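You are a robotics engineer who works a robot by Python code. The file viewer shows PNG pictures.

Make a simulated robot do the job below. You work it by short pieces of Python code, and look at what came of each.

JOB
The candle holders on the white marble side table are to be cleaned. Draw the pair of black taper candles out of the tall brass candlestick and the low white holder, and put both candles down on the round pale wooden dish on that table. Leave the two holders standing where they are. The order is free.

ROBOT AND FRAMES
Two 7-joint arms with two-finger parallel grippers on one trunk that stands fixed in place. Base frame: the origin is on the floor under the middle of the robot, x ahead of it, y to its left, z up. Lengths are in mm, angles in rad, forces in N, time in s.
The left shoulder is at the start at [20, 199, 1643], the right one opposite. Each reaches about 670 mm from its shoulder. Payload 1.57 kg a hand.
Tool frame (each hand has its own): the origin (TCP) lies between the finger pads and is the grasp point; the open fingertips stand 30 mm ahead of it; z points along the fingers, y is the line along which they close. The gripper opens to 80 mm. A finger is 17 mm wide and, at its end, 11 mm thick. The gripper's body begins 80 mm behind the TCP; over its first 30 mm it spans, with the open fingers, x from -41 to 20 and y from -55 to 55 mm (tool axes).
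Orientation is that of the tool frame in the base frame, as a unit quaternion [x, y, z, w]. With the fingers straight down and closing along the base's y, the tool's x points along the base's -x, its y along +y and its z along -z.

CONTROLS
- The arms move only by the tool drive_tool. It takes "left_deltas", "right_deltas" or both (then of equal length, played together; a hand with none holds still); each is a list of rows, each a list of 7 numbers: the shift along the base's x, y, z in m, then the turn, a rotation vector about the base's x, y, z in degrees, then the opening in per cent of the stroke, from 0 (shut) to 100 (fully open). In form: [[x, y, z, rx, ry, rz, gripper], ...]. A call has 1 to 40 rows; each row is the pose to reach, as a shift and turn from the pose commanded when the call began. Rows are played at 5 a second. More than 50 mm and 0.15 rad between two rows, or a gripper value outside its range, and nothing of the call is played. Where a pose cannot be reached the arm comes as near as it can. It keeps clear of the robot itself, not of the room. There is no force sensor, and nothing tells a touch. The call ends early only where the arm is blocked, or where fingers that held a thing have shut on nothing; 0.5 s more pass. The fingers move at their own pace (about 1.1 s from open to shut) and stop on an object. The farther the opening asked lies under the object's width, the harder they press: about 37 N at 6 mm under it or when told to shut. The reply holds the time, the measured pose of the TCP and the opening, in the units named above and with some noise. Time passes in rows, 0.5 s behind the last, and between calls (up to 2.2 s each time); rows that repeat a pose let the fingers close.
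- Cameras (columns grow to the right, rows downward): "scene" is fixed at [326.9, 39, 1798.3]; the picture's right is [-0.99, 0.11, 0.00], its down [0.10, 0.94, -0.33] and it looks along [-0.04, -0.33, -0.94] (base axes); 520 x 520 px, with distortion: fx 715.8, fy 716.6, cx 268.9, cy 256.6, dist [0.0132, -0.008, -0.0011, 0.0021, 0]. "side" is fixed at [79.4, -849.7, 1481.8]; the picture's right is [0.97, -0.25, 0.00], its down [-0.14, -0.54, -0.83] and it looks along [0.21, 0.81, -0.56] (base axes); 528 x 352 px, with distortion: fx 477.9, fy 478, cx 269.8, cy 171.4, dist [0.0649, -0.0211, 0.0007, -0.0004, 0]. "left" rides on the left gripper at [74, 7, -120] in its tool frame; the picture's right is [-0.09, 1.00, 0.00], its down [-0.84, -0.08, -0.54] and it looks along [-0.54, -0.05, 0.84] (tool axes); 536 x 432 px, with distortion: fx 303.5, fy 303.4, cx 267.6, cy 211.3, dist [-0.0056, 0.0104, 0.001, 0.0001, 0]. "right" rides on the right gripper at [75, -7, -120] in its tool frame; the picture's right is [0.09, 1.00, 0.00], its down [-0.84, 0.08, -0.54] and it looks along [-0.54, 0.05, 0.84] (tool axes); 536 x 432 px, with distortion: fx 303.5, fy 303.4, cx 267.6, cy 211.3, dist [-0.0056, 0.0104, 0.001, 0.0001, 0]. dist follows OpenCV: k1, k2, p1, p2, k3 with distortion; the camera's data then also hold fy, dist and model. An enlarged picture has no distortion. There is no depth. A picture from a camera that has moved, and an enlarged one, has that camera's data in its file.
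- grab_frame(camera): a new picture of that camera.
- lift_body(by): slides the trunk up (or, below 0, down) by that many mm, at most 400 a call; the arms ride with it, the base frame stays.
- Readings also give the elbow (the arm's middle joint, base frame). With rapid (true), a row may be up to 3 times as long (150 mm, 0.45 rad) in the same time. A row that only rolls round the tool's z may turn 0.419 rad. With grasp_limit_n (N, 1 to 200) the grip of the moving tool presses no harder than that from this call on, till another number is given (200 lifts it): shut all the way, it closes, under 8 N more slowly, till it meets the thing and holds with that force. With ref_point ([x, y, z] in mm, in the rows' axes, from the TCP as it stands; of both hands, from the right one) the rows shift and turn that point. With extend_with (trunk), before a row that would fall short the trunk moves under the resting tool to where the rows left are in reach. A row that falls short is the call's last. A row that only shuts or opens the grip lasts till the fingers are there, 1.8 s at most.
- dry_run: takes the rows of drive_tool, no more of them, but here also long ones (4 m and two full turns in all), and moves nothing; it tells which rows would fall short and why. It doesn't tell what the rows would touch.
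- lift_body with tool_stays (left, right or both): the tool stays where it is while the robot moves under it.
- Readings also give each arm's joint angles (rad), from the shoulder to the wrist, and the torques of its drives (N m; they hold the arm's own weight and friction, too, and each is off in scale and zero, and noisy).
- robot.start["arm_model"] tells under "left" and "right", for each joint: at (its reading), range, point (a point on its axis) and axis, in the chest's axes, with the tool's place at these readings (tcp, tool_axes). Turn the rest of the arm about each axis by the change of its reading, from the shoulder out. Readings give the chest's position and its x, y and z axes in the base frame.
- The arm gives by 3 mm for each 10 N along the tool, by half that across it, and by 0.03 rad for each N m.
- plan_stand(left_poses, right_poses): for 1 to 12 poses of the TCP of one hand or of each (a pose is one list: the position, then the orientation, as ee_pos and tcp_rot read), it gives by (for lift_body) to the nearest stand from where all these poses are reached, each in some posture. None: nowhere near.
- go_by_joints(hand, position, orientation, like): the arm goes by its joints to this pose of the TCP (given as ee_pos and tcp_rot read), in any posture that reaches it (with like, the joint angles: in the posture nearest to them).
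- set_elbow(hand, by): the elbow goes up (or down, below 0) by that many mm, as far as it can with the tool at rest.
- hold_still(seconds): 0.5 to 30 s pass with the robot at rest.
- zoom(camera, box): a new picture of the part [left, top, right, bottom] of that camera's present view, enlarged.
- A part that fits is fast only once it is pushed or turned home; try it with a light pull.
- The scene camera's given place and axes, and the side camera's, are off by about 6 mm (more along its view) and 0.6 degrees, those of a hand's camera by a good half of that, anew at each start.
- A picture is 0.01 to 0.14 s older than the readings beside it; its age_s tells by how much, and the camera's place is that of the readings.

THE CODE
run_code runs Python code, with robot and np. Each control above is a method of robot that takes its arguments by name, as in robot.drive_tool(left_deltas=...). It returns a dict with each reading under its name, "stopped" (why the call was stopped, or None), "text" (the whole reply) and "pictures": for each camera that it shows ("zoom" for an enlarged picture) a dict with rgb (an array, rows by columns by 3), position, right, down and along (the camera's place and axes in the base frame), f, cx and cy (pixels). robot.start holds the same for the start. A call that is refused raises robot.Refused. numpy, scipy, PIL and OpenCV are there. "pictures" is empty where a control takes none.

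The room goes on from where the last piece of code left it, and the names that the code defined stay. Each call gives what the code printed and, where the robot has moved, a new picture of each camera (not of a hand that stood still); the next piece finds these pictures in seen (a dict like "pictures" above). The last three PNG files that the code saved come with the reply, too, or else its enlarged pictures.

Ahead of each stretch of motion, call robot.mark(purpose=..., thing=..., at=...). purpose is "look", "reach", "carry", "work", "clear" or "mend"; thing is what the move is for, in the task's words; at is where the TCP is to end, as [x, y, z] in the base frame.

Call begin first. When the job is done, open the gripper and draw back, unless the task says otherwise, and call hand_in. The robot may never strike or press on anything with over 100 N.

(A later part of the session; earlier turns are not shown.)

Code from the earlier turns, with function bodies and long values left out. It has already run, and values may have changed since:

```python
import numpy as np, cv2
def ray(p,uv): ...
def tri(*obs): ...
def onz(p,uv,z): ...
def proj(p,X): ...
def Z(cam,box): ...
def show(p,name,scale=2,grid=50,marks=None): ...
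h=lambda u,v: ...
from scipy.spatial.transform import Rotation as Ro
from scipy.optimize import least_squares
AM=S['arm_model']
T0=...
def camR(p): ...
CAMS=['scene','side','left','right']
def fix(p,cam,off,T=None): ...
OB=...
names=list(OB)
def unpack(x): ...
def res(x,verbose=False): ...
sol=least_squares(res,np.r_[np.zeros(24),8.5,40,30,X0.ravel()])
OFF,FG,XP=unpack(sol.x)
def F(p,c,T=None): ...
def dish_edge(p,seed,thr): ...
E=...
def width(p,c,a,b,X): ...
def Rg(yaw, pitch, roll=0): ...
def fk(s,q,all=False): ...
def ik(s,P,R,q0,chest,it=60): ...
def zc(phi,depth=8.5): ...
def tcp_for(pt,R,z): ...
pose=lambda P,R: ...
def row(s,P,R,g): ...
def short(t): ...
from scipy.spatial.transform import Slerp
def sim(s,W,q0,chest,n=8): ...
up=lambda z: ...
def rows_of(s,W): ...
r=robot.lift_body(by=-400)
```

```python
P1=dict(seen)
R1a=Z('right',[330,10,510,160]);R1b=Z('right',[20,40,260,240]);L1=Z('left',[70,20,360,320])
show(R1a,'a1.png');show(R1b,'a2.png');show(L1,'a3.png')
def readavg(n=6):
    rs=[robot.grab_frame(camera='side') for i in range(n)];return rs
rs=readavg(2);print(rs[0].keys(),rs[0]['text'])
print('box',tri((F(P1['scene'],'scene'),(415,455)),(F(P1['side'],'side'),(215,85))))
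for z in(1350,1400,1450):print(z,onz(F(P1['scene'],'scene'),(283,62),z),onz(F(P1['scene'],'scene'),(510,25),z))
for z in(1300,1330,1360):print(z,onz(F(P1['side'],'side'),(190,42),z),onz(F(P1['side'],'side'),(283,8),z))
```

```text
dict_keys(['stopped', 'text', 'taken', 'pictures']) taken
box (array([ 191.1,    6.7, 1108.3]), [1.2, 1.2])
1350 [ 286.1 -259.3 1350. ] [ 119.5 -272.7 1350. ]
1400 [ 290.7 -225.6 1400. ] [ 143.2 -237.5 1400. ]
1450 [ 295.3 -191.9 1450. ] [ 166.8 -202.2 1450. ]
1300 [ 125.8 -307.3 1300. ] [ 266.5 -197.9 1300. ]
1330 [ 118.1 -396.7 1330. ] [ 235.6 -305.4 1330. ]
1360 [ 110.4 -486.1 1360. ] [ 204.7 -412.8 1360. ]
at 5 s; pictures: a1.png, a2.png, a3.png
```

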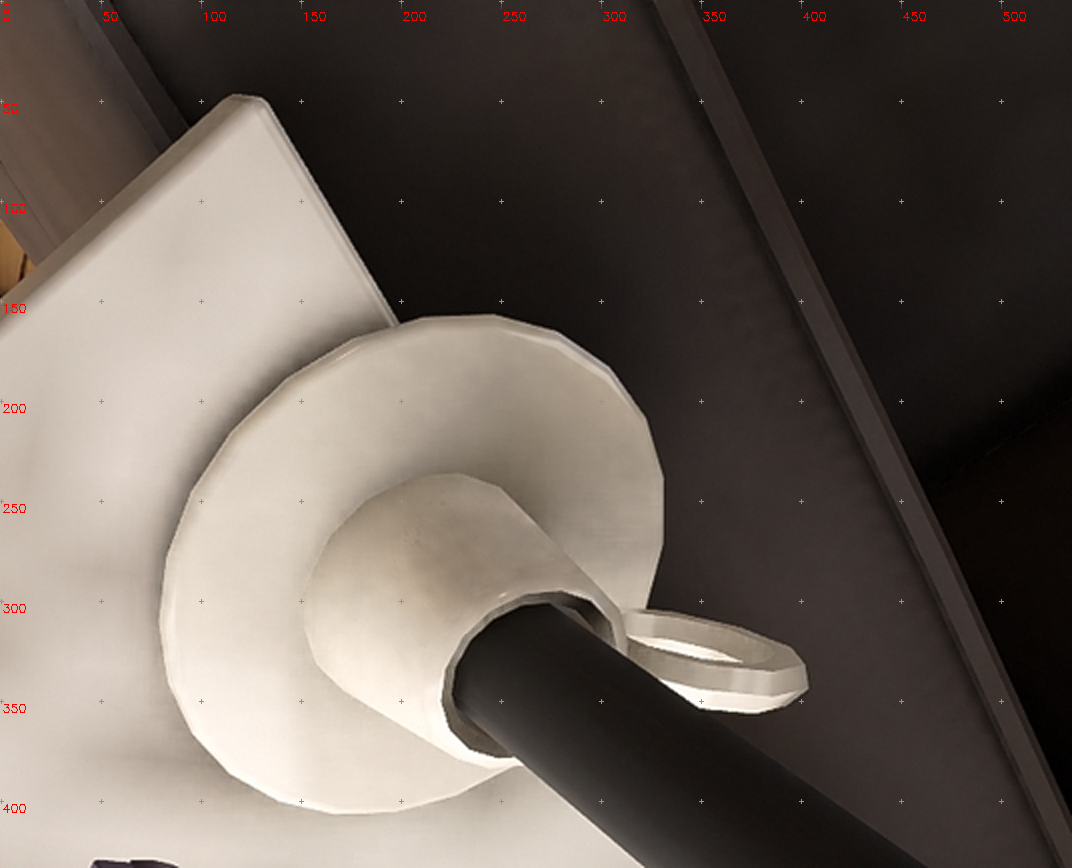

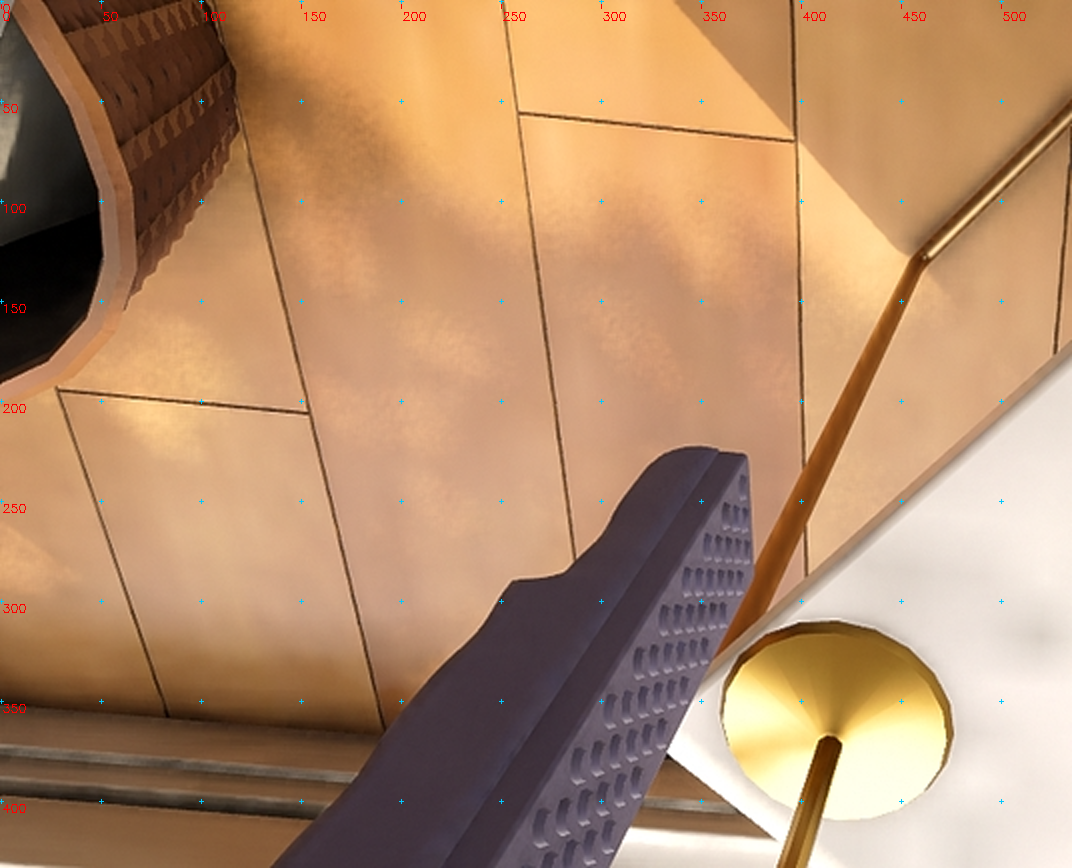

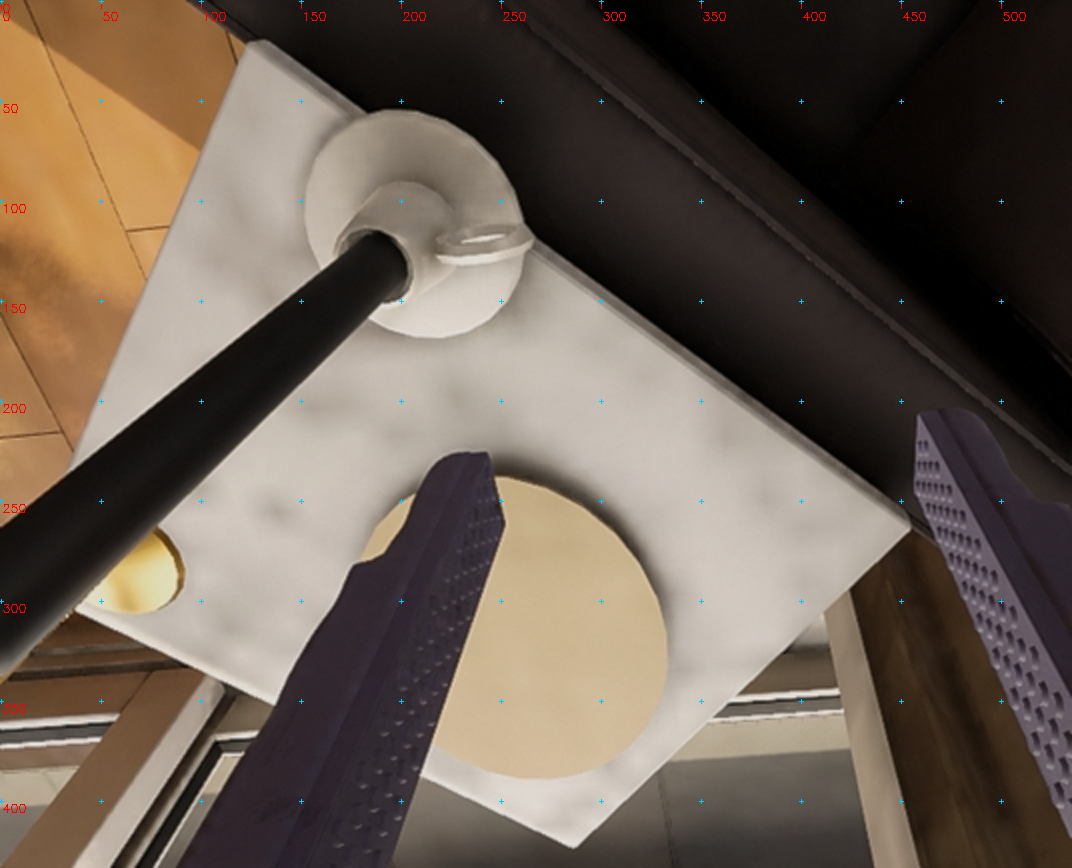

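```python
T1={s:(T0[s][0]-up(400),T0[s][1]) for s in T0}
add={'C1':[('right',R1a,h(264,104)),('left',L1,h(262,42))],'lsock':[('right',R1a,h(533,675)),('left',L1,h(373,265))],
'F1':[('right',R1b,h(519,113))],'F2':[('right',R1b,h(309,413))],'F3':[('right',R1b,h(60,391))],'tbase':[('right',R1b,h(836,725))],
'C3':[('left',L1,h(575,849))],'C4':[('left',L1,h(911,527))]}
for n,l in add.items():
    for c,p,uv in l:
        print(n,c,(proj(F(p,c,T1[c]),XP[n])[0]-uv).round(1));OB[n].append((c,p,uv,T1[c]))
sol=least_squares(res,sol.x);OFF,FG,XP=unpack(sol.x)
for c in CAMS:print(c,OFF[c].round(2))
print(FG,sol.cost)
for n in names:print(n,XP[n].round(1))
for z in(626,628,630):
    print(z,[np.round(cv2.fitEllipse(np.array([onz(F(p,c),uv,z)[:2] for uv in e[::3]],np.float32))[0],1) for c,p,e in E])
CMD={s:(T1[s][0].copy(),Ro.from_matrix(T1[s][1])) for s in T0}
```

```text
C1 right [ 3.4 -6.6]
C1 left [-6.5 -1.7]
lsock right [ 4.2 -1. ]
lsock left [0.9 0.5]
F1 right [ 0.2 -1. ]
F2 right [-0.2 -0.1]
F3 right [-0.5 -0.6]
tbase right [ 2.  -3.4]
C3 left [ 0.2 -0.1]
C4 left [ 1.1 -0.2]
scene [ 1.2   0.55 10.02 -0.24 -0.26 -0.17]
side [-1.28 -1.33 -0.42 -0.16  0.07 -0.19]
left [-2.69 -3.05 -3.81  0.   -0.08  0.17]
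right [ 1.92  5.14  1.71 -0.54 -0.24 -0.24]
[ 8.3432547  40.99550477 30.20200319] 39.333956523346934
C1 [ 163.6 -165.   612.8]
C2 [ 397.8 -382.3  612.8]
C3 [ 640.8 -120.4  613.3]
C4 [407.8  95.8 613.3]
ttip [ 385.1 -324.7 1174.6]
ttop [ 385.  -325.  1155.9]
tsock [ 385.5 -324.3  944.9]
tbase [ 385.4 -324.2  614.6]
ltop [ 237.2 -119.2  903.7]
lsock [ 236.5 -118.9  678.2]
F1 [ 325.6 -636.    -0. ]
F2 [ 5.502e+02 -8.231e+02  1.000e-01]
F3 [ 5.5050e+02 -1.0049e+03 -2.0000e-01]
cush [ 474.6 -841.2  317.4]
626 [array([ 454.9, -121.5]), array([ 455.2, -120. ]), array([ 455.4, -121.5]), array([ 455.6, -120.9])]
628 [array([ 454.6, -121.2]), array([ 454.4, -121.7]), array([ 454.7, -121.2]), array([ 454.8, -121.3])]
630 [array([ 454.4, -120.9]), array([ 453.5, -123.4]), array([ 453.9, -120.9]), array([ 454. , -121.7])]
at 5 s; pictures: none, as the robot has not moved
```

```python
from scipy.interpolate import CubicSpline, PchipInterpolator
from scipy.spatial.transform import RotationSpline
GR_=80.
def ease(n,ramp=0.3):
    t=np.linspace(0,1,401);v=np.minimum(1,np.minimum(t,1-t)/ramp);v=np.sin(v*np.pi/2)
    s=np.r_[0,np.cumsum((v[1:]+v[:-1])/2)];s/=s[-1];return np.interp(np.arange(1,n+1)/n,t,s)
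def path(W,n=None,vmax=35,wmax=0.125,start=None):
    W=[start or (CMD['right'][0],CMD['right'][1],GR_)]+list(W)
    d=[max(np.linalg.norm(b[0]-a[0])/vmax,(b[1]*a[1].inv()).magnitude()/wmax,1e-3) for a,b in zip(W,W[1:])]
    u=np.r_[0,np.cumsum(d)];tot=u[-1];u/=tot
    fp=PchipInterpolator(u,np.array([w[0] for w in W]));fg=PchipInterpolator(u,[w[2] for w in W])
    Rs=Ro.concatenate([w[1] for w in W]);fr=RotationSpline(u,Rs) if len(W)>2 else Slerp(u,Rs)
    n=n or int(np.ceil(tot*1.3))+1
    return [(fp(s),fr(s),float(fg(s))) for s in np.clip(ease(n),0,1)]
def steps(Q):
    Q=[CMD['right']]+list(Q)
    return max(np.linalg.norm(b[0]-a[0]) for a,b in zip(Q,Q[1:])).round(1),round(max((b[1]*a[1].inv()).magnitude() for a,b in zip(Q,Q[1:])),3),len(Q)-1
def play(Q,**kw):
    global GR_,last
    r=robot.drive_tool(right_deltas=rows_of('right',Q),**kw);last=r
    CMD['right']=(np.array(Q[-1][0]),Q[-1][1]);GR_=Q[-1][2]
    print(r['text']);print('stopped',r['stopped'],'| cmd',CMD['right'][0].round(1),'err',(np.array(r['right_ee_pos'])-CMD['right'][0]).round(1),'rot err deg',(Ro.from_quat(r['right_tcp_rot'])*CMD['right'][1].inv()).as_rotvec(degrees=True).round(2))
    return r
def dry(Q): return robot.dry_run(right_deltas=rows_of('right',Q))['text']
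Rl=Rg(70,45);Pl=tcp_for([236.8,-119,773],Rl,zc(45))
Q=path([(Pl-Rl.apply([0,0,30]),Rl,45)]);print(steps(Q));t=dry(Q);print(t)
if 'every row' in t:
    robot.mark(purpose='reach',thing='black taper candle in the low white holder',at=Pl.round().tolist())
    play(Q)
```

```text
(np.float64(8.6), 0.114, 16)
every row is in reach
t: 9.1
left_ee_pos: [241.0, -3.2, 881.5]
left_tcp_rot: [0.0, 1.0, 0.0, -0.001]
left_gripper_width: 80.1
left_joint angles: [0.286, -0.093, -0.815, 1.752, 0.161, -2.011, 0.878]
left_joint torques: [4.43, -3.18, 0.79, 2.78, 0.01, 0.01, -0.01]
left_elbow: [104.4, 158.6, 1021.9]
right_ee_pos: [222.9, -158.4, 813.1]
right_tcp_rot: [-0.532, 0.756, 0.219, 0.312]
right_gripper_width: 43.6
right_joint angles: [-0.22, 0.913, -0.557, 1.756, 1.538, -0.606, -1.295]
right_joint torques: [1.89, 3.76, 2.27, 3.09, 0.21, 0.21, 0.03]
right_elbow: [5.2, -380.8, 1083.0]
right joints allow a turn about the tool's z of: [4.363, -1.571]
trunk travel left (down, up): [-618.0, 622.0]
chest position: [0.5, 0.5, 1244.1]
chest axes: [[1.0, 0.0, 0.0], [0.0, 1.0, 0.0], [0.0, 0.0, 1.0]]
stopped None | cmd [ 223.1 -156.5  812.9] err [-0.2 -1.9  0.2] rot err deg [-0.19  0.02  0.25]
at 9 s; pictures: scene, right, side
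```

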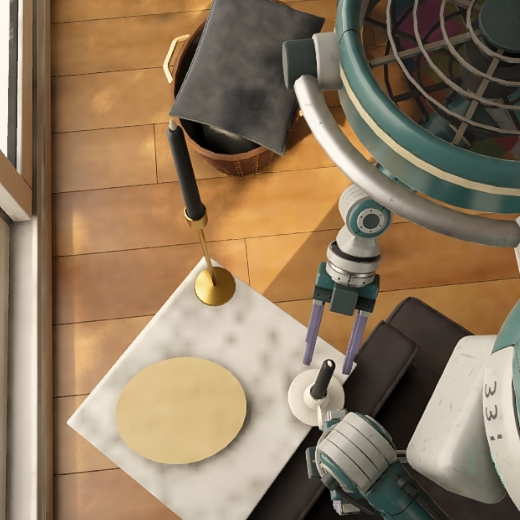

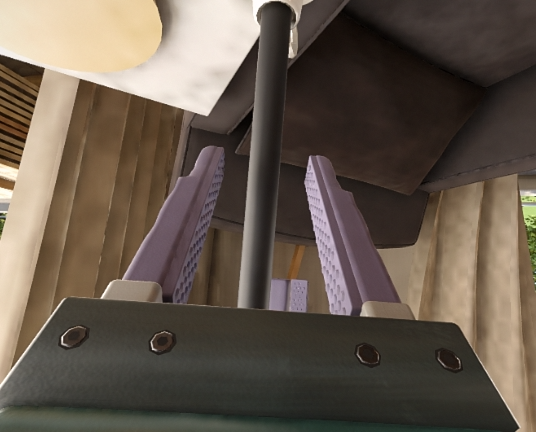

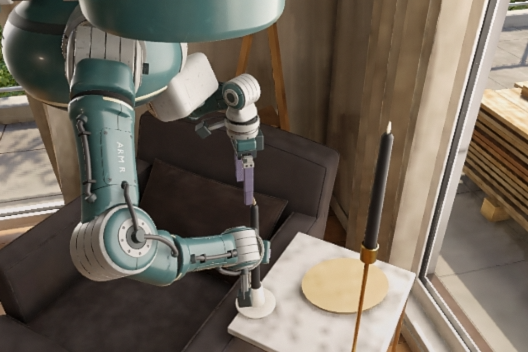

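```python
def Tc(): return (CMD['right'][0],CMD['right'][1].as_matrix())
def fingpts(g,T=None):
    t,R=T or Tc();return [t+R@np.array([sx*FG[0],sy*(g/2+1),FG[2]]) for sx in(1,-1) for sy in(1,-1)]
def outline(q,a,b,ra,rb,n=9):
    out=[]
    for s in np.linspace(0,1,n):
        c=a+(b-a)*s;nn=np.cross(b-a,c-q['position']);nn/=np.linalg.norm(nn);r=ra+(rb-ra)*s;out+=[c+r*nn,c-r*nn]
    return out
R2=Z('right',[130,0,400,320]);C3=Z('scene',[280,310,380,410]);L2=Z('left',[0,0,250,280])
for p,c,T,f in((R2,'right',Tc(),'a1.png'),(C3,'scene',None,'a2.png'),(L2,'left',T1['left'],'a3.png')):
    q=F(p,c,T);show(p,f,marks=proj(q,fingpts(43.6)+outline(q,XP['lsock'],XP['ltop'],10.3,8.5)))
print(fk('right',last['right_joint angles'])[0]+up(1243.1))
```

```text
[ 223.0516714  -157.0387774   812.97817389]
at 9 s; pictures: a1.png, a2.png, a3.png
```

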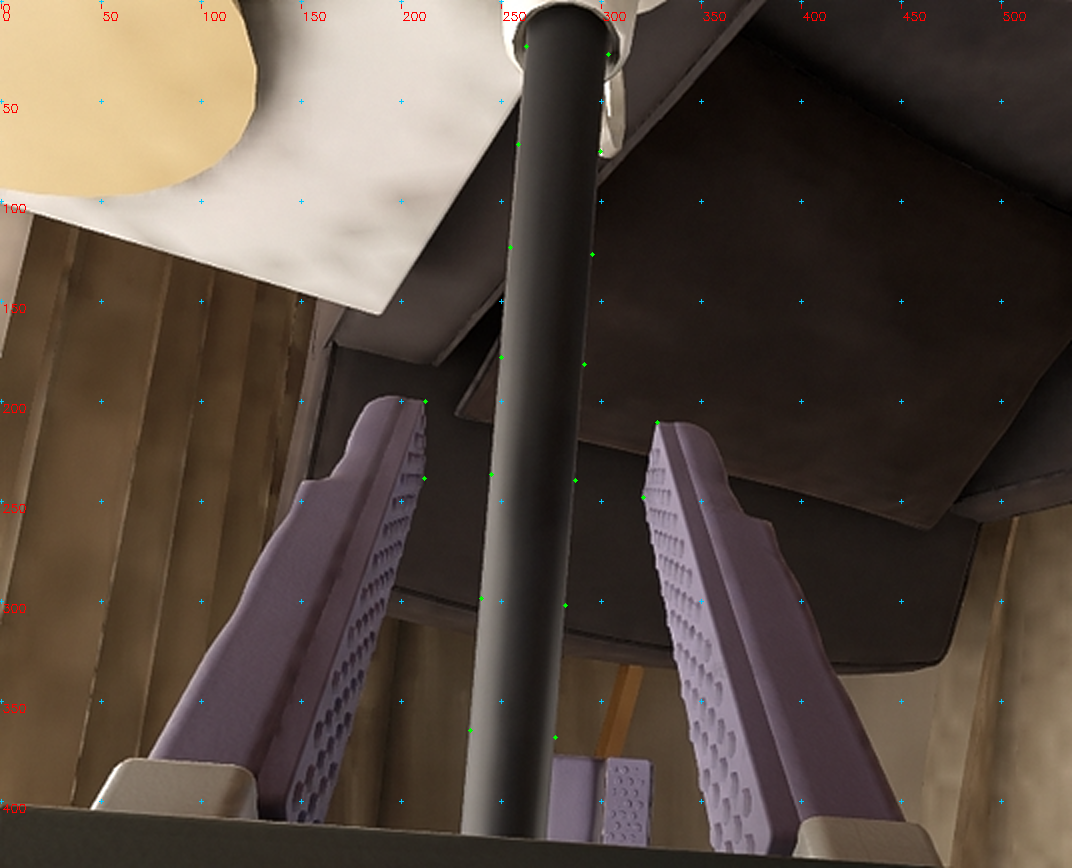

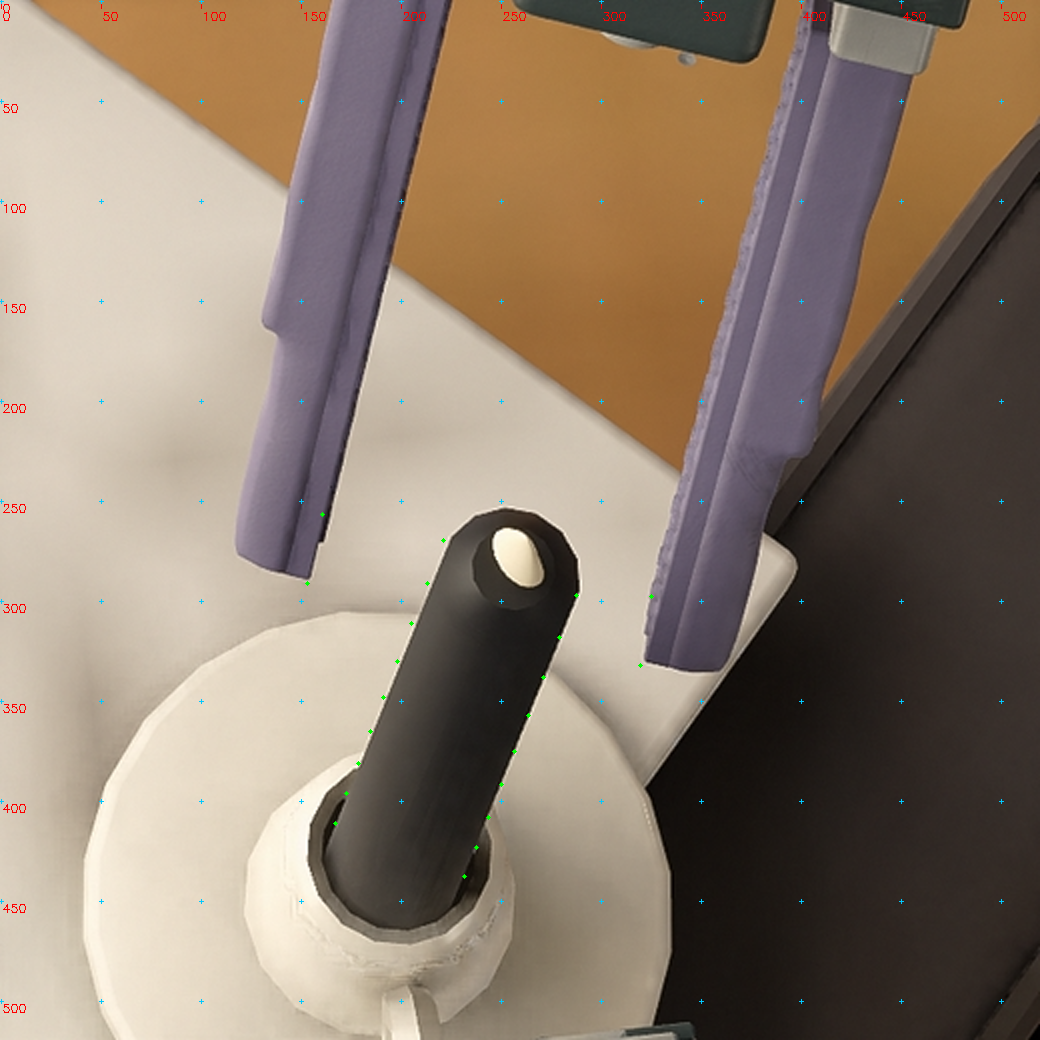

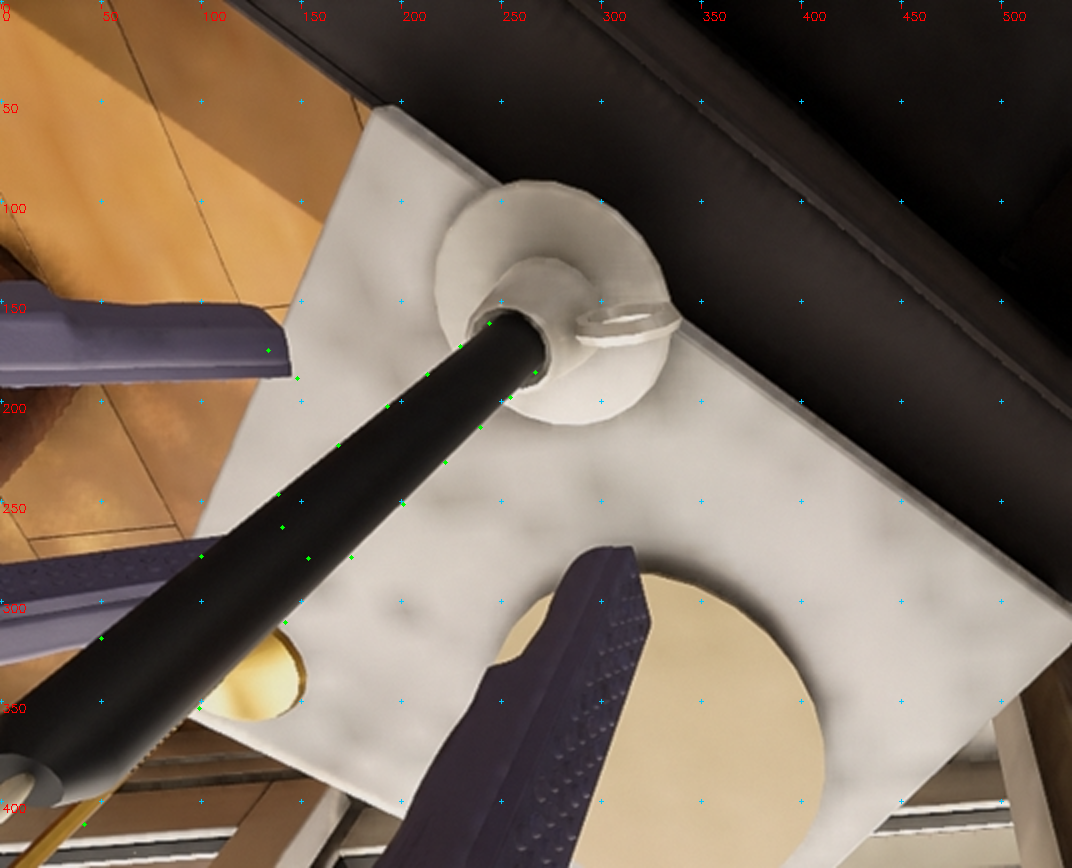

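```python
hd=np.array([np.cos(np.radians(70)),np.sin(np.radians(70)),0])
Pl2=Pl+0.8*hd+Rl.apply([0,-0.3,0])
Q=path([(Pl2,Rl,45)],n=5)+[(Pl2,Rl,0)]
robot.mark(purpose='reach',thing='black taper candle in the low white holder',at=Pl2.round().tolist())
play(Q,grasp_limit_n=18)
R2=Z('right',[130,0,400,320]);C3=Z('scene',[280,310,380,410]);L2=Z('left',[0,0,250,280])
for p,c,T,f in((R2,'right',Tc(),'a1.png'),(C3,'scene',None,'a2.png'),(L2,'left',T1['left'],'a3.png')):
    q=F(p,c,T);show(p,f,marks=proj(q,fingpts(last['right_gripper_width'])+outline(q,XP['lsock'],XP['ltop'],10.3,8.5)))
```

```text
t: 12.1
left_ee_pos: [241.0, -3.2, 881.4]
left_tcp_rot: [0.0, 1.0, 0.0, -0.001]
left_gripper_width: 80.1
left_joint angles: [0.286, -0.093, -0.815, 1.752, 0.161, -2.011, 0.878]
left_joint torques: [4.49, -3.26, 0.76, 2.91, 0.06, 0.01, 0.0]
left_elbow: [104.4, 158.6, 1021.9]
right_ee_pos: [231.0, -136.9, 791.8]
right_tcp_rot: [-0.532, 0.756, 0.22, 0.312]
right_gripper_width: 17.9
right_joint angles: [-0.147, 0.796, -0.614, 1.651, 1.471, -0.613, -1.297]
right_joint torques: [2.58, 3.32, 1.97, 2.91, 0.31, 0.12, -0.01]
right_elbow: [15.2, -359.9, 1063.5]
right joints allow a turn about the tool's z of: [4.712, -1.745]
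trunk travel left (down, up): [-618.0, 622.0]
chest position: [0.5, 0.5, 1244.1]
chest axes: [[1.0, 0.0, 0.0], [0.0, 1.0, 0.0], [0.0, 0.0, 1.0]]
stopped None | cmd [ 231.  -135.9  791.7] err [ 0.  -1.   0.1] rot err deg [-0.1   0.08  0.28]
at 12 s; pictures: scene, right, side, a1.png, a2.png, a3.png
```

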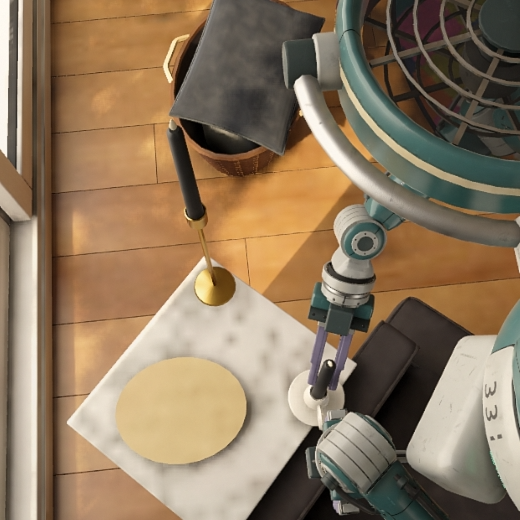

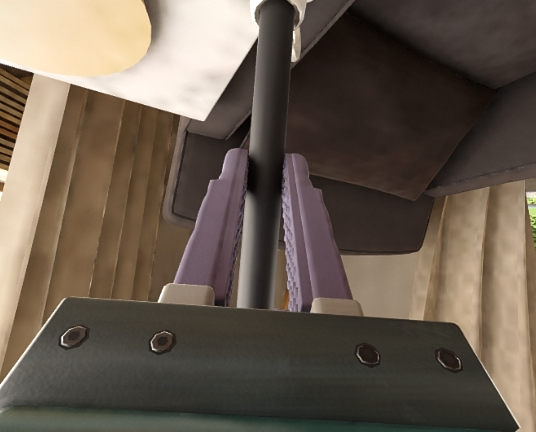

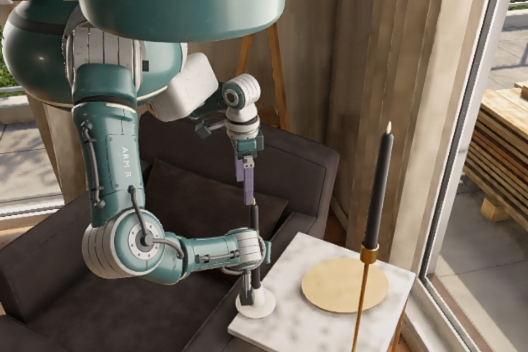

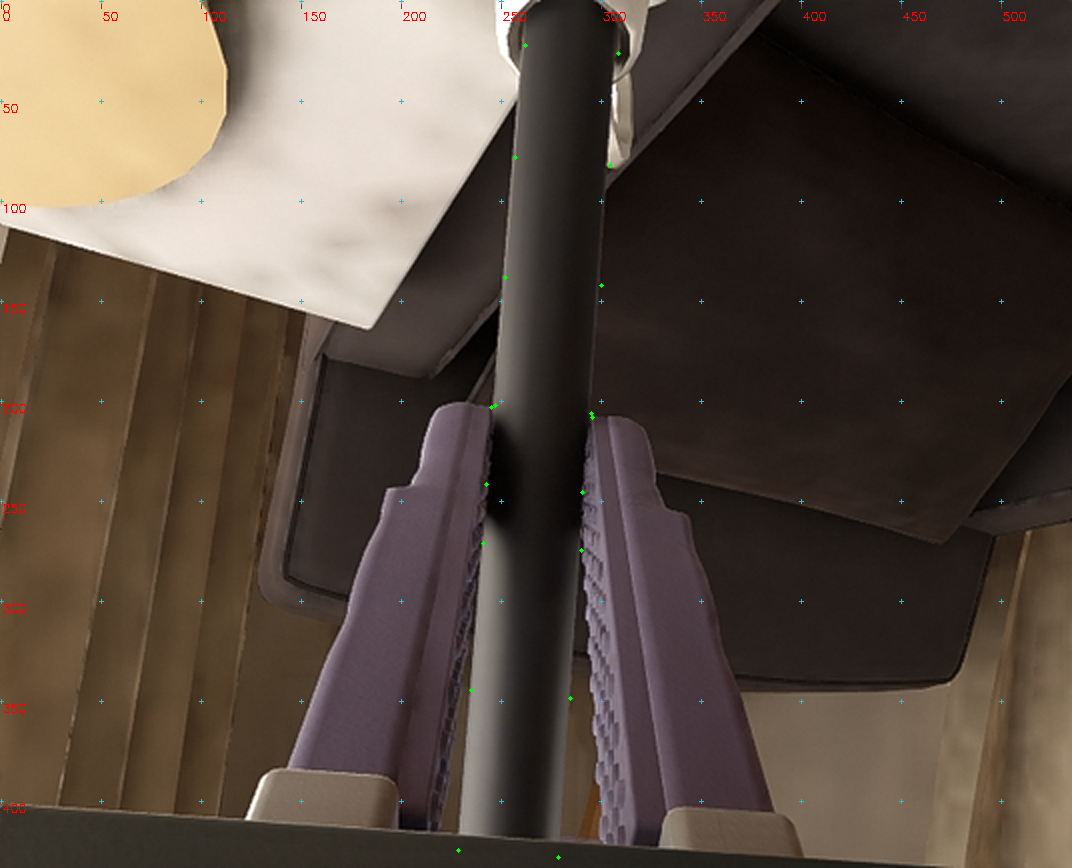

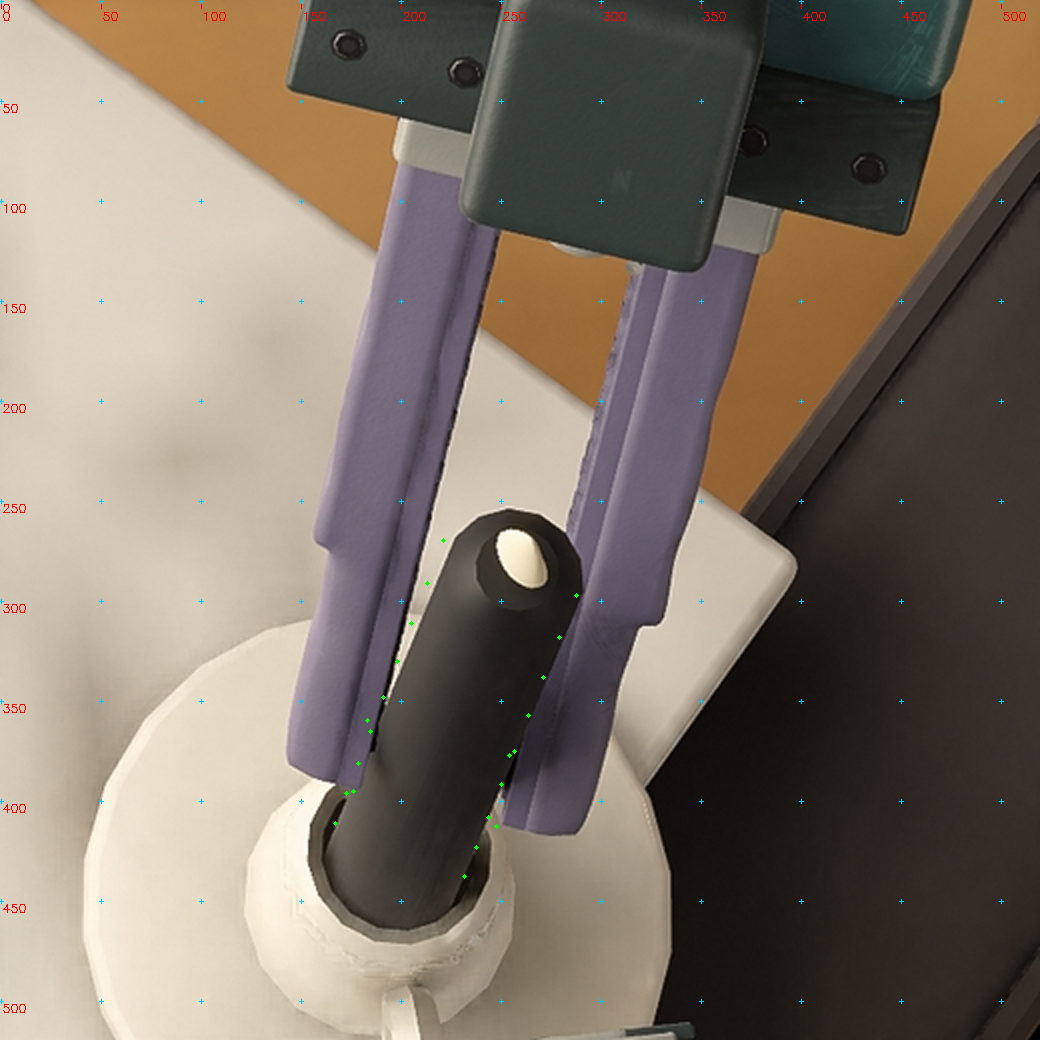

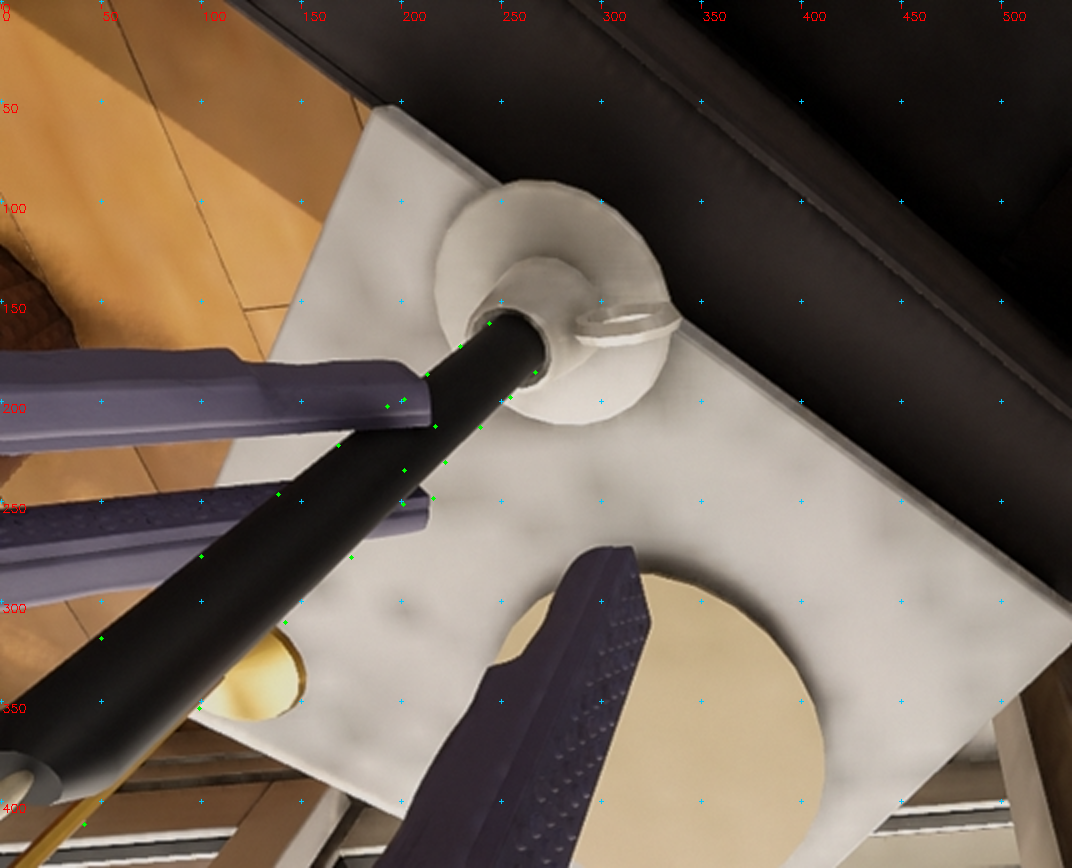

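```python
robot.mark(purpose='work',thing='black taper candle in the low white holder',at=(Pl2+up(70)).round().tolist())
play(path([(Pl2+up(14),Rl,0)],n=4))
L3=Z('left',[0,0,250,280]);S3=Z('side',[215,240,305,330])
show(L3,'a1.png',marks=proj(F(L3,'left',T1['left']),[XP['lsock']]));show(S3,'a2.png',marks=proj(F(S3,'side'),[XP['lsock']]))
```

```text
t: 13.2
left_ee_pos: [241.0, -3.2, 881.4]
left_tcp_rot: [0.0, 1.0, 0.0, -0.001]
left_gripper_width: 80.1
left_joint angles: [0.286, -0.093, -0.815, 1.752, 0.161, -2.011, 0.878]
left_joint torques: [4.42, -3.32, 0.68, 2.72, -0.01, 0.03, -0.03]
left_elbow: [104.4, 158.6, 1021.9]
right_ee_pos: [231.5, -136.4, 806.4]
right_tcp_rot: [-0.532, 0.756, 0.22, 0.312]
right_gripper_width: 17.9
right_joint angles: [-0.159, 0.836, -0.606, 1.728, 1.431, -0.614, -1.213]
right_joint torques: [2.4, 3.38, 2.32, 2.89, 0.42, 0.14, -0.06]
right_elbow: [15.5, -365.8, 1068.3]
right joints allow a turn about the tool's z of: [4.712, -1.745]
trunk travel left (down, up): [-618.0, 622.0]
chest position: [0.5, 0.5, 1244.1]
chest axes: [[1.0, 0.0, 0.0], [0.0, 1.0, 0.0], [0.0, 0.0, 1.0]]
stopped None | cmd [ 231.  -135.9  805.7] err [ 0.5 -0.5  0.7] rot err deg [-0.1   0.08  0.28]
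at 13 s; pictures: scene, right, side, a1.png, a2.png
```

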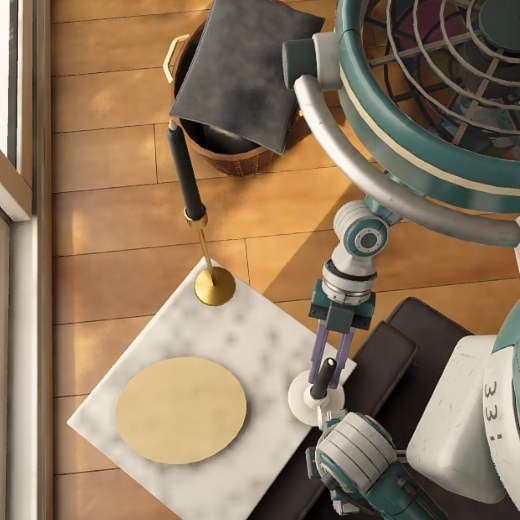

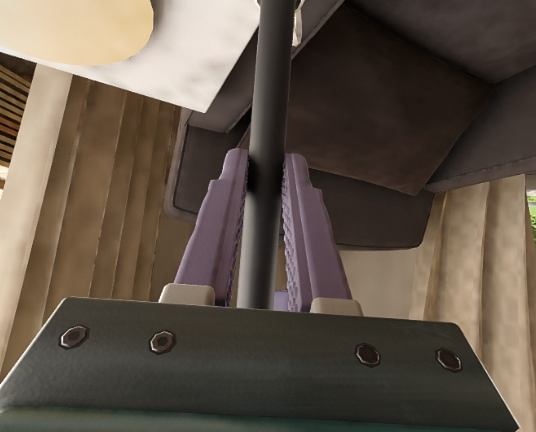

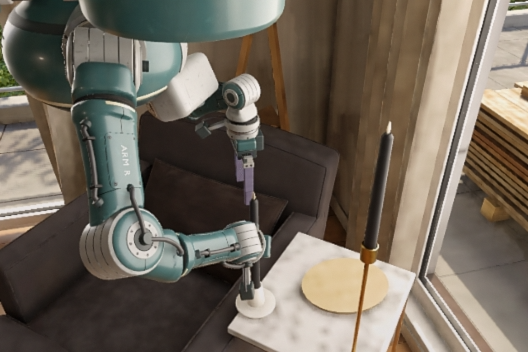

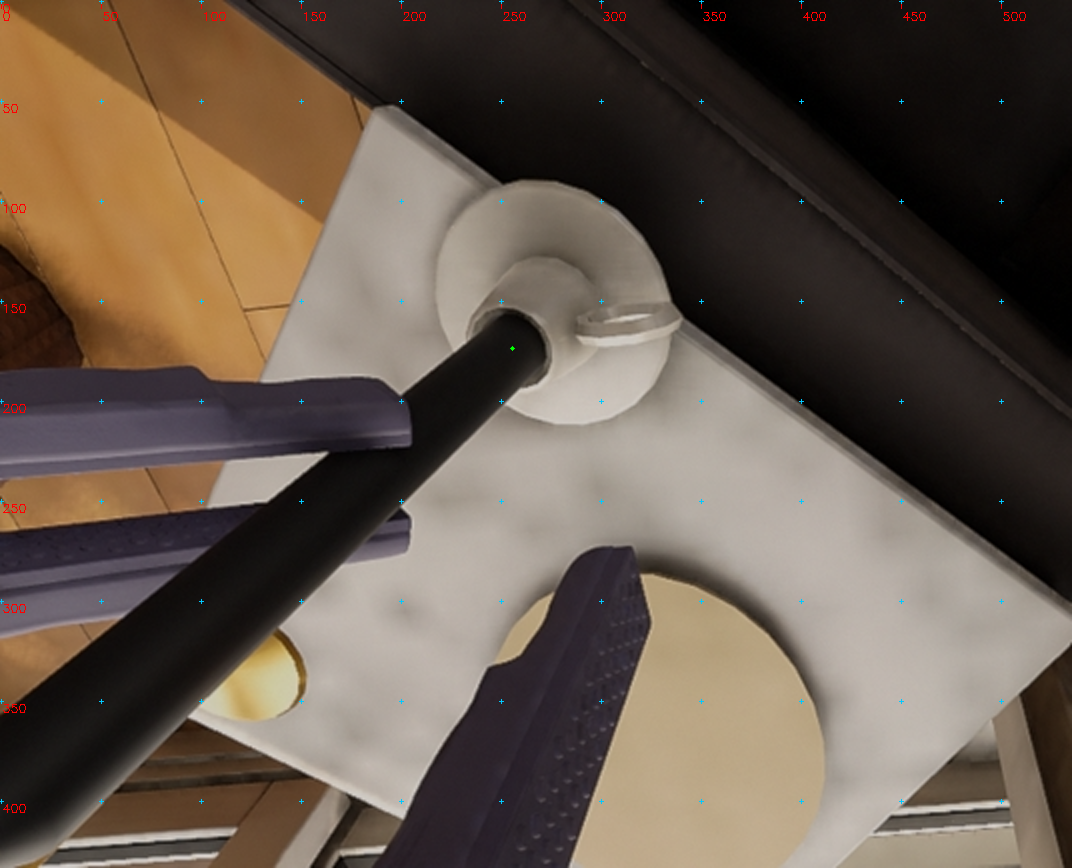

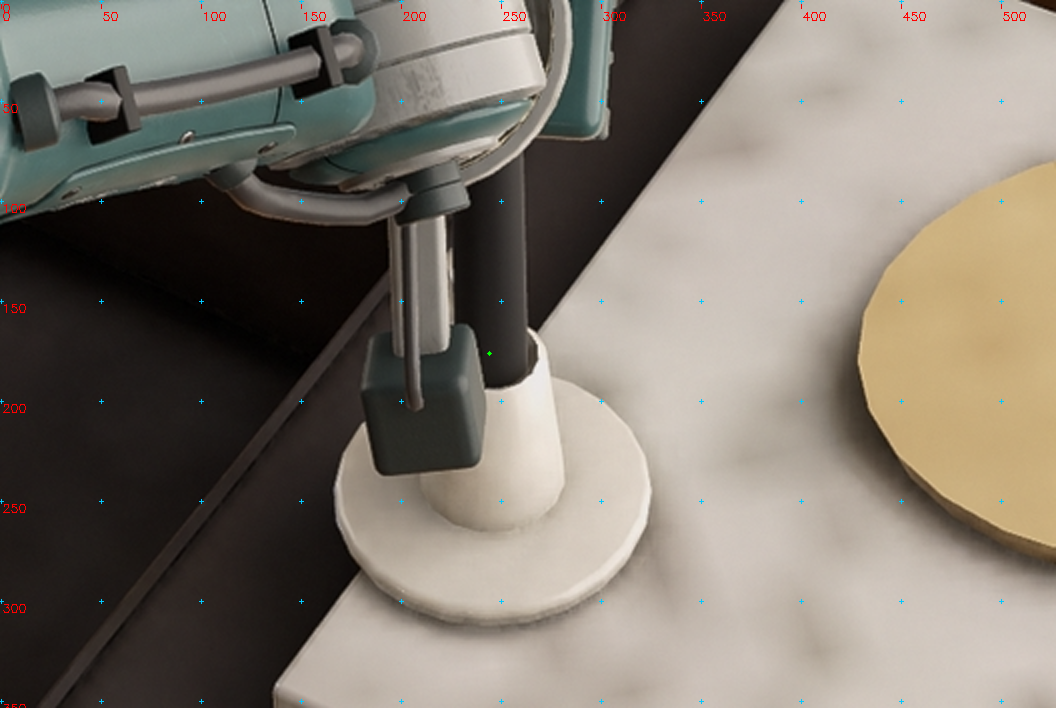

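```python
ax_low=Rl.inv().apply([0,0,1]);g_low=np.array([0,0,zc(45)])
def box(lo,hi,n=4): return np.array(np.meshgrid(*[np.linspace(a,b,n) for a,b in zip(lo,hi)])).reshape(3,-1).T
def handpts(g):
    cyl=np.array([[48*np.cos(a),48*np.sin(a),z] for a in np.linspace(0,2*np.pi,12,endpoint=False) for z in np.linspace(-250,-110,6)])
    return np.vstack([box([-9,g/2,-80],[9,g/2+14,30]),box([-9,-g/2-14,-80],[9,-g/2,30]),box([-41,-50,-130],[20,50,-80]),box([55,-30,-160],[105,15,-105]),cyl])
def dbox(P,lo,hi): return np.linalg.norm(np.maximum(0,np.maximum(np.array(lo)-P,P-np.array(hi))),axis=1).min()
def clear(Q,chest,cand=None,talltop=1176):
    obs={'left':([215,-58,chest-392],[285,55,chest-110]),'leftcam':([135,-20,chest-260],[215,30,chest-200]),'tall':([370,-339,613],[400,-309,talltop]),'white':([190,-165,613],[282,-60,700]),'box':([60,-85,chest-200],[200,85,chest]),'duct':([0,-380,chest+60],[300,-90,chest+250]),'table':([160,-390,0],[640,100,628])}
    out={}
    for P,R,g in Q:
        for nm,pts in(('hand',handpts(max(g,19))),('candle',cand)):
            if pts is None:continue
            W=P+R.apply(pts)
            for k,(lo,hi) in obs.items():out[nm,k]=min(out.get((nm,k),1e9),round(dbox(W,lo,hi)))
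    return out
cand_low=np.array([g_low+s*ax_low for s in np.linspace(-150,150,21)])
Rp=Rg(12,45,180);Pp=tcp_for([455,-96.5,637.2],Rp,zc(45))
sl=Slerp([0,1],Ro.concatenate([Rl,Rp]))
def carry1():
    Q=[(Pl2+up(z),Rl,0) for z in(20,33,50,67)]
    a=Pl2+up(67);d=Pp+up(135);n=25
    b=a+[0,0,45];c=np.array([430,-135,870.])
    sr=ease(n-2,0.25);sr=np.r_[0,0,sr]
    for i in range(n):
        t=(i+1)/n;s=1-(1-t)**2.2
        P=(1-s)**3*a+3*s*(1-s)**2*b+3*s*s*(1-s)*c+s**3*d
        Q.append((P,sl(min(1,sr[i])),0))
    return Q
Q=carry1();print(steps(Q));print(clear(Q[6:],1243,cand_low));print(dry(Q))
for P,R,g in Q:print(P.round(),'tip',(P+R.apply(cand_low[-1])).round(),'butt',(P+R.apply(cand_low[0])).round(),'cam',(P+R.apply([80,-7,-130])).round())
```

```text
(np.float64(19.5), 0.13, 29)
{('hand', 'left'): 25, ('hand', 'leftcam'): 82, ('hand', 'tall'): 11, ('hand', 'white'): 133, ('hand', 'box'): 88, ('hand', 'duct'): 205, ('hand', 'table'): 135, ('candle', 'left'): 28, ('candle', 'leftcam'): 109, ('candle', 'tall'): 157, ('candle', 'white'): 9, ('candle', 'box'): 81, ('candle', 'duct'): 294, ('candle', 'table'): 75}
every row is in reach
[ 231. -136.  812.] tip [ 237. -118.  943.] butt [ 237. -118.  643.] cam [ 187. -278.  847.]
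[ 231. -136.  825.] tip [ 237. -118.  956.] butt [ 237. -118.  656.] cam [ 187. -278.  860.]
[ 231. -136.  842.] tip [ 237. -118.  973.] butt [ 237. -118.  673.] cam [ 187. -278.  877.]
[ 231. -136.  859.] tip [ 237. -118.  990.] butt [ 237. -118.  690.] cam [ 187. -278.  894.]
[ 235. -136.  869.] tip [ 242. -118. 1000.] butt [ 242. -118.  700.] cam [ 191. -278.  904.]
[ 246. -136.  875.] tip [ 252. -118. 1006.] butt [ 252. -118.  706.] cam [ 202. -278.  910.]
[ 261. -135.  878.] tip [ 266. -116. 1009.] butt [ 269. -119.  709.] cam [ 218. -277.  915.]
[ 279. -135.  879.] tip [ 280. -112. 1009.] butt [ 290. -123.  710.] cam [ 240. -277.  918.]
[ 298. -134.  878.] tip [ 292. -105. 1007.] butt [ 316. -129.  709.] cam [ 265. -276.  922.]
[ 317. -132.  875.] tip [ 303.  -97. 1001.] butt [ 344. -137.  707.] cam [ 291. -274.  926.]
[ 336. -131.  870.] tip [310. -88. 993.] butt [ 373. -144.  705.] cam [ 318. -270.  930.]
[ 353. -129.  865.] tip [316. -80. 982.] butt [ 402. -150.  704.] cam [ 343. -265.  934.]
[ 369. -127.  859.] tip [320. -73. 970.] butt [ 430. -155.  703.] cam [ 365. -258.  938.]
[ 383. -125.  853.] tip [322. -67. 956.] butt [ 457. -158.  704.] cam [ 385. -249.  941.]
[ 395. -122.  846.] tip [323. -63. 941.] butt [ 481. -160.  705.] cam [ 401. -240.  943.]
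[ 405. -120.  839.] tip [322. -61. 925.] butt [ 503. -160.  707.] cam [ 414. -229.  945.]
[ 413. -117.  832.] tip [320. -60. 908.] butt [ 523. -158.  710.] cam [ 424. -218.  947.]
[ 420. -115.  826.] tip [318. -61. 891.] butt [ 541. -154.  714.] cam [ 432. -205.  949.]
[ 425. -113.  820.] tip [315. -63. 875.] butt [ 556. -149.  719.] cam [ 436. -193.  950.]
[ 429. -110.  814.] tip [311. -67. 858.] butt [ 569. -142.  724.] cam [ 438. -180.  950.]
[ 431. -108.  809.] tip [308. -72. 843.] butt [ 580. -134.  730.] cam [ 437. -167.  950.]
[ 433. -106.  805.] tip [306. -79. 828.] butt [ 588. -124.  737.] cam [ 435. -154.  950.]
[ 435. -105.  801.] tip [304. -87. 814.] butt [ 595. -114.  744.] cam [ 430. -142.  949.]
[ 436. -103.  798.] tip [303. -96. 801.] butt [ 599. -103.  752.] cam [ 424. -130.  948.]
[ 436. -102.  795.] tip [ 304. -106.  791.] butt [602. -91. 759.] cam [ 418. -120.  946.]
[ 436. -101.  793.] tip [ 305. -114.  782.] butt [602. -81. 764.] cam [ 411. -112.  943.]
[ 437. -101.  792.] tip [ 307. -122.  777.] butt [602. -72. 769.] cam [ 406. -106.  941.]
[ 437. -100.  791.] tip [ 308. -126.  773.] butt [602. -67. 771.] cam [ 402. -102.  940.]
[ 437. -100.  791.] tip [ 308. -128.  772.] butt [602. -65. 772.] cam [ 401. -101.  939.]
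at 13 s; pictures: scene, side
```

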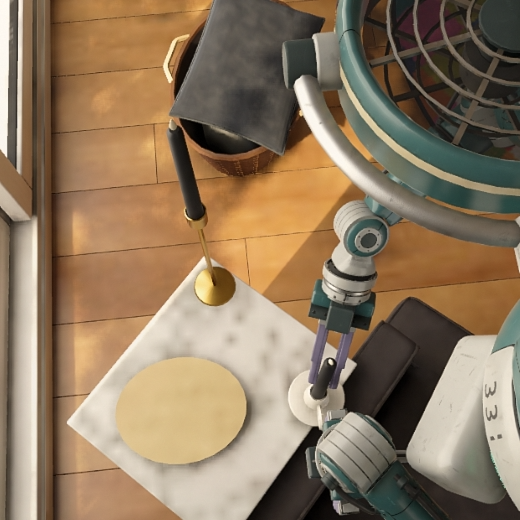

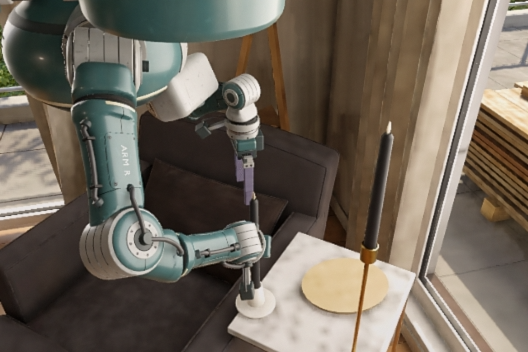

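```python
YP=15
Rp=Rg(YP,45,180);Pp=tcp_for([454,-95.5,637.2],Rp,zc(45))
def sm(t,a,b,ramp=0.25):
    e=np.r_[0,ease(200,ramp)];return float(np.interp((t-a)/(b-a),np.linspace(0,1,201),e))
def carry1():
    Q=[(Pl2+up(z),Rl,0) for z in(20,33,50,67)]
    a=Pl2+up(67);d=Pp+up(130);n=29
    b=a+[0,0,50];c=np.array([445,-135,860.])
    for i in range(n):
        t=(i+1)/n;s=1-(1-t)**2.6
        P=(1-s)**3*a+3*s*(1-s)**2*b+3*s*s*(1-s)*c+s**3*d
        Q.append((P,Rg(70+(YP-70)*sm(t,0.03,0.55),45,-180*sm(t,0.1,1,0.2)),0))
    return Q
Q=carry1();print(steps(Q));print(clear(Q[6:],1243,cand_low));print(dry(Q))
for P,R,g in Q[::2]:print(P.round(),'tip',(P+R.apply(cand_low[-1])).round(),'butt',(P+R.apply(cand_low[0])).round(),'cam',(P+R.apply([80,-7,-130])).round())
```

```text
(np.float64(20.1), 0.141, 33)
{('hand', 'left'): 31, ('hand', 'leftcam'): 91, ('hand', 'tall'): 45, ('hand', 'white'): 118, ('hand', 'box'): 71, ('hand', 'duct'): 213, ('hand', 'table'): 126, ('candle', 'left'): 48, ('candle', 'leftcam'): 113, ('candle', 'tall'): 160, ('candle', 'white'): 10, ('candle', 'box'): 85, ('candle', 'duct'): 293, ('candle', 'table'): 71}
every row is in reach
[ 231. -136.  812.] tip [ 237. -118.  943.] butt [ 237. -118.  643.] cam [ 187. -278.  847.]
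[ 231. -136.  842.] tip [ 237. -118.  973.] butt [ 237. -118.  673.] cam [ 187. -278.  877.]
[ 236. -136.  870.] tip [ 242. -118. 1001.] butt [ 242. -118.  701.] cam [ 191. -278.  905.]
[ 264. -135.  879.] tip [ 271. -118. 1010.] butt [ 271. -118.  710.] cam [ 210. -274.  914.]
[ 302. -134.  877.] tip [ 304. -113. 1008.] butt [ 321. -123.  708.] cam [ 235. -266.  913.]
[ 341. -131.  868.] tip [326. -98. 995.] butt [ 380. -136.  703.] cam [ 269. -260.  907.]
[ 373. -127.  855.] tip [340. -78. 974.] butt [ 436. -152.  699.] cam [ 301. -253.  903.]
[ 398. -123.  842.] tip [350. -57. 947.] butt [ 479. -169.  700.] cam [ 325. -243.  901.]
[ 416. -118.  829.] tip [355. -38. 916.] butt [ 511. -184.  705.] cam [ 342. -230.  903.]
[ 426. -114.  817.] tip [353. -25. 884.] butt [ 536. -192.  714.] cam [ 357. -217.  907.]
[ 432. -110.  807.] tip [340. -26. 853.] butt [ 561. -184.  725.] cam [ 377. -206.  913.]
[ 435. -106.  800.] tip [326. -36. 825.] butt [ 581. -167.  737.] cam [ 391. -190.  920.]
[ 436. -104.  794.] tip [314. -53. 801.] butt [ 595. -145.  749.] cam [ 401. -171.  926.]
[ 436. -102.  790.] tip [306. -77. 783.] butt [ 602. -117.  759.] cam [ 406. -149.  932.]
[ 436. -101.  787.] tip [ 304. -104.  772.] butt [604. -88. 765.] cam [ 405. -127.  935.]
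[ 436. -100.  786.] tip [ 307. -126.  768.] butt [601. -65. 767.] cam [ 402. -109.  935.]
[ 436. -100.  786.] tip [ 309. -134.  767.] butt [599. -57. 767.] cam [ 400. -103.  934.]
at 13 s; pictures: scene, side
```

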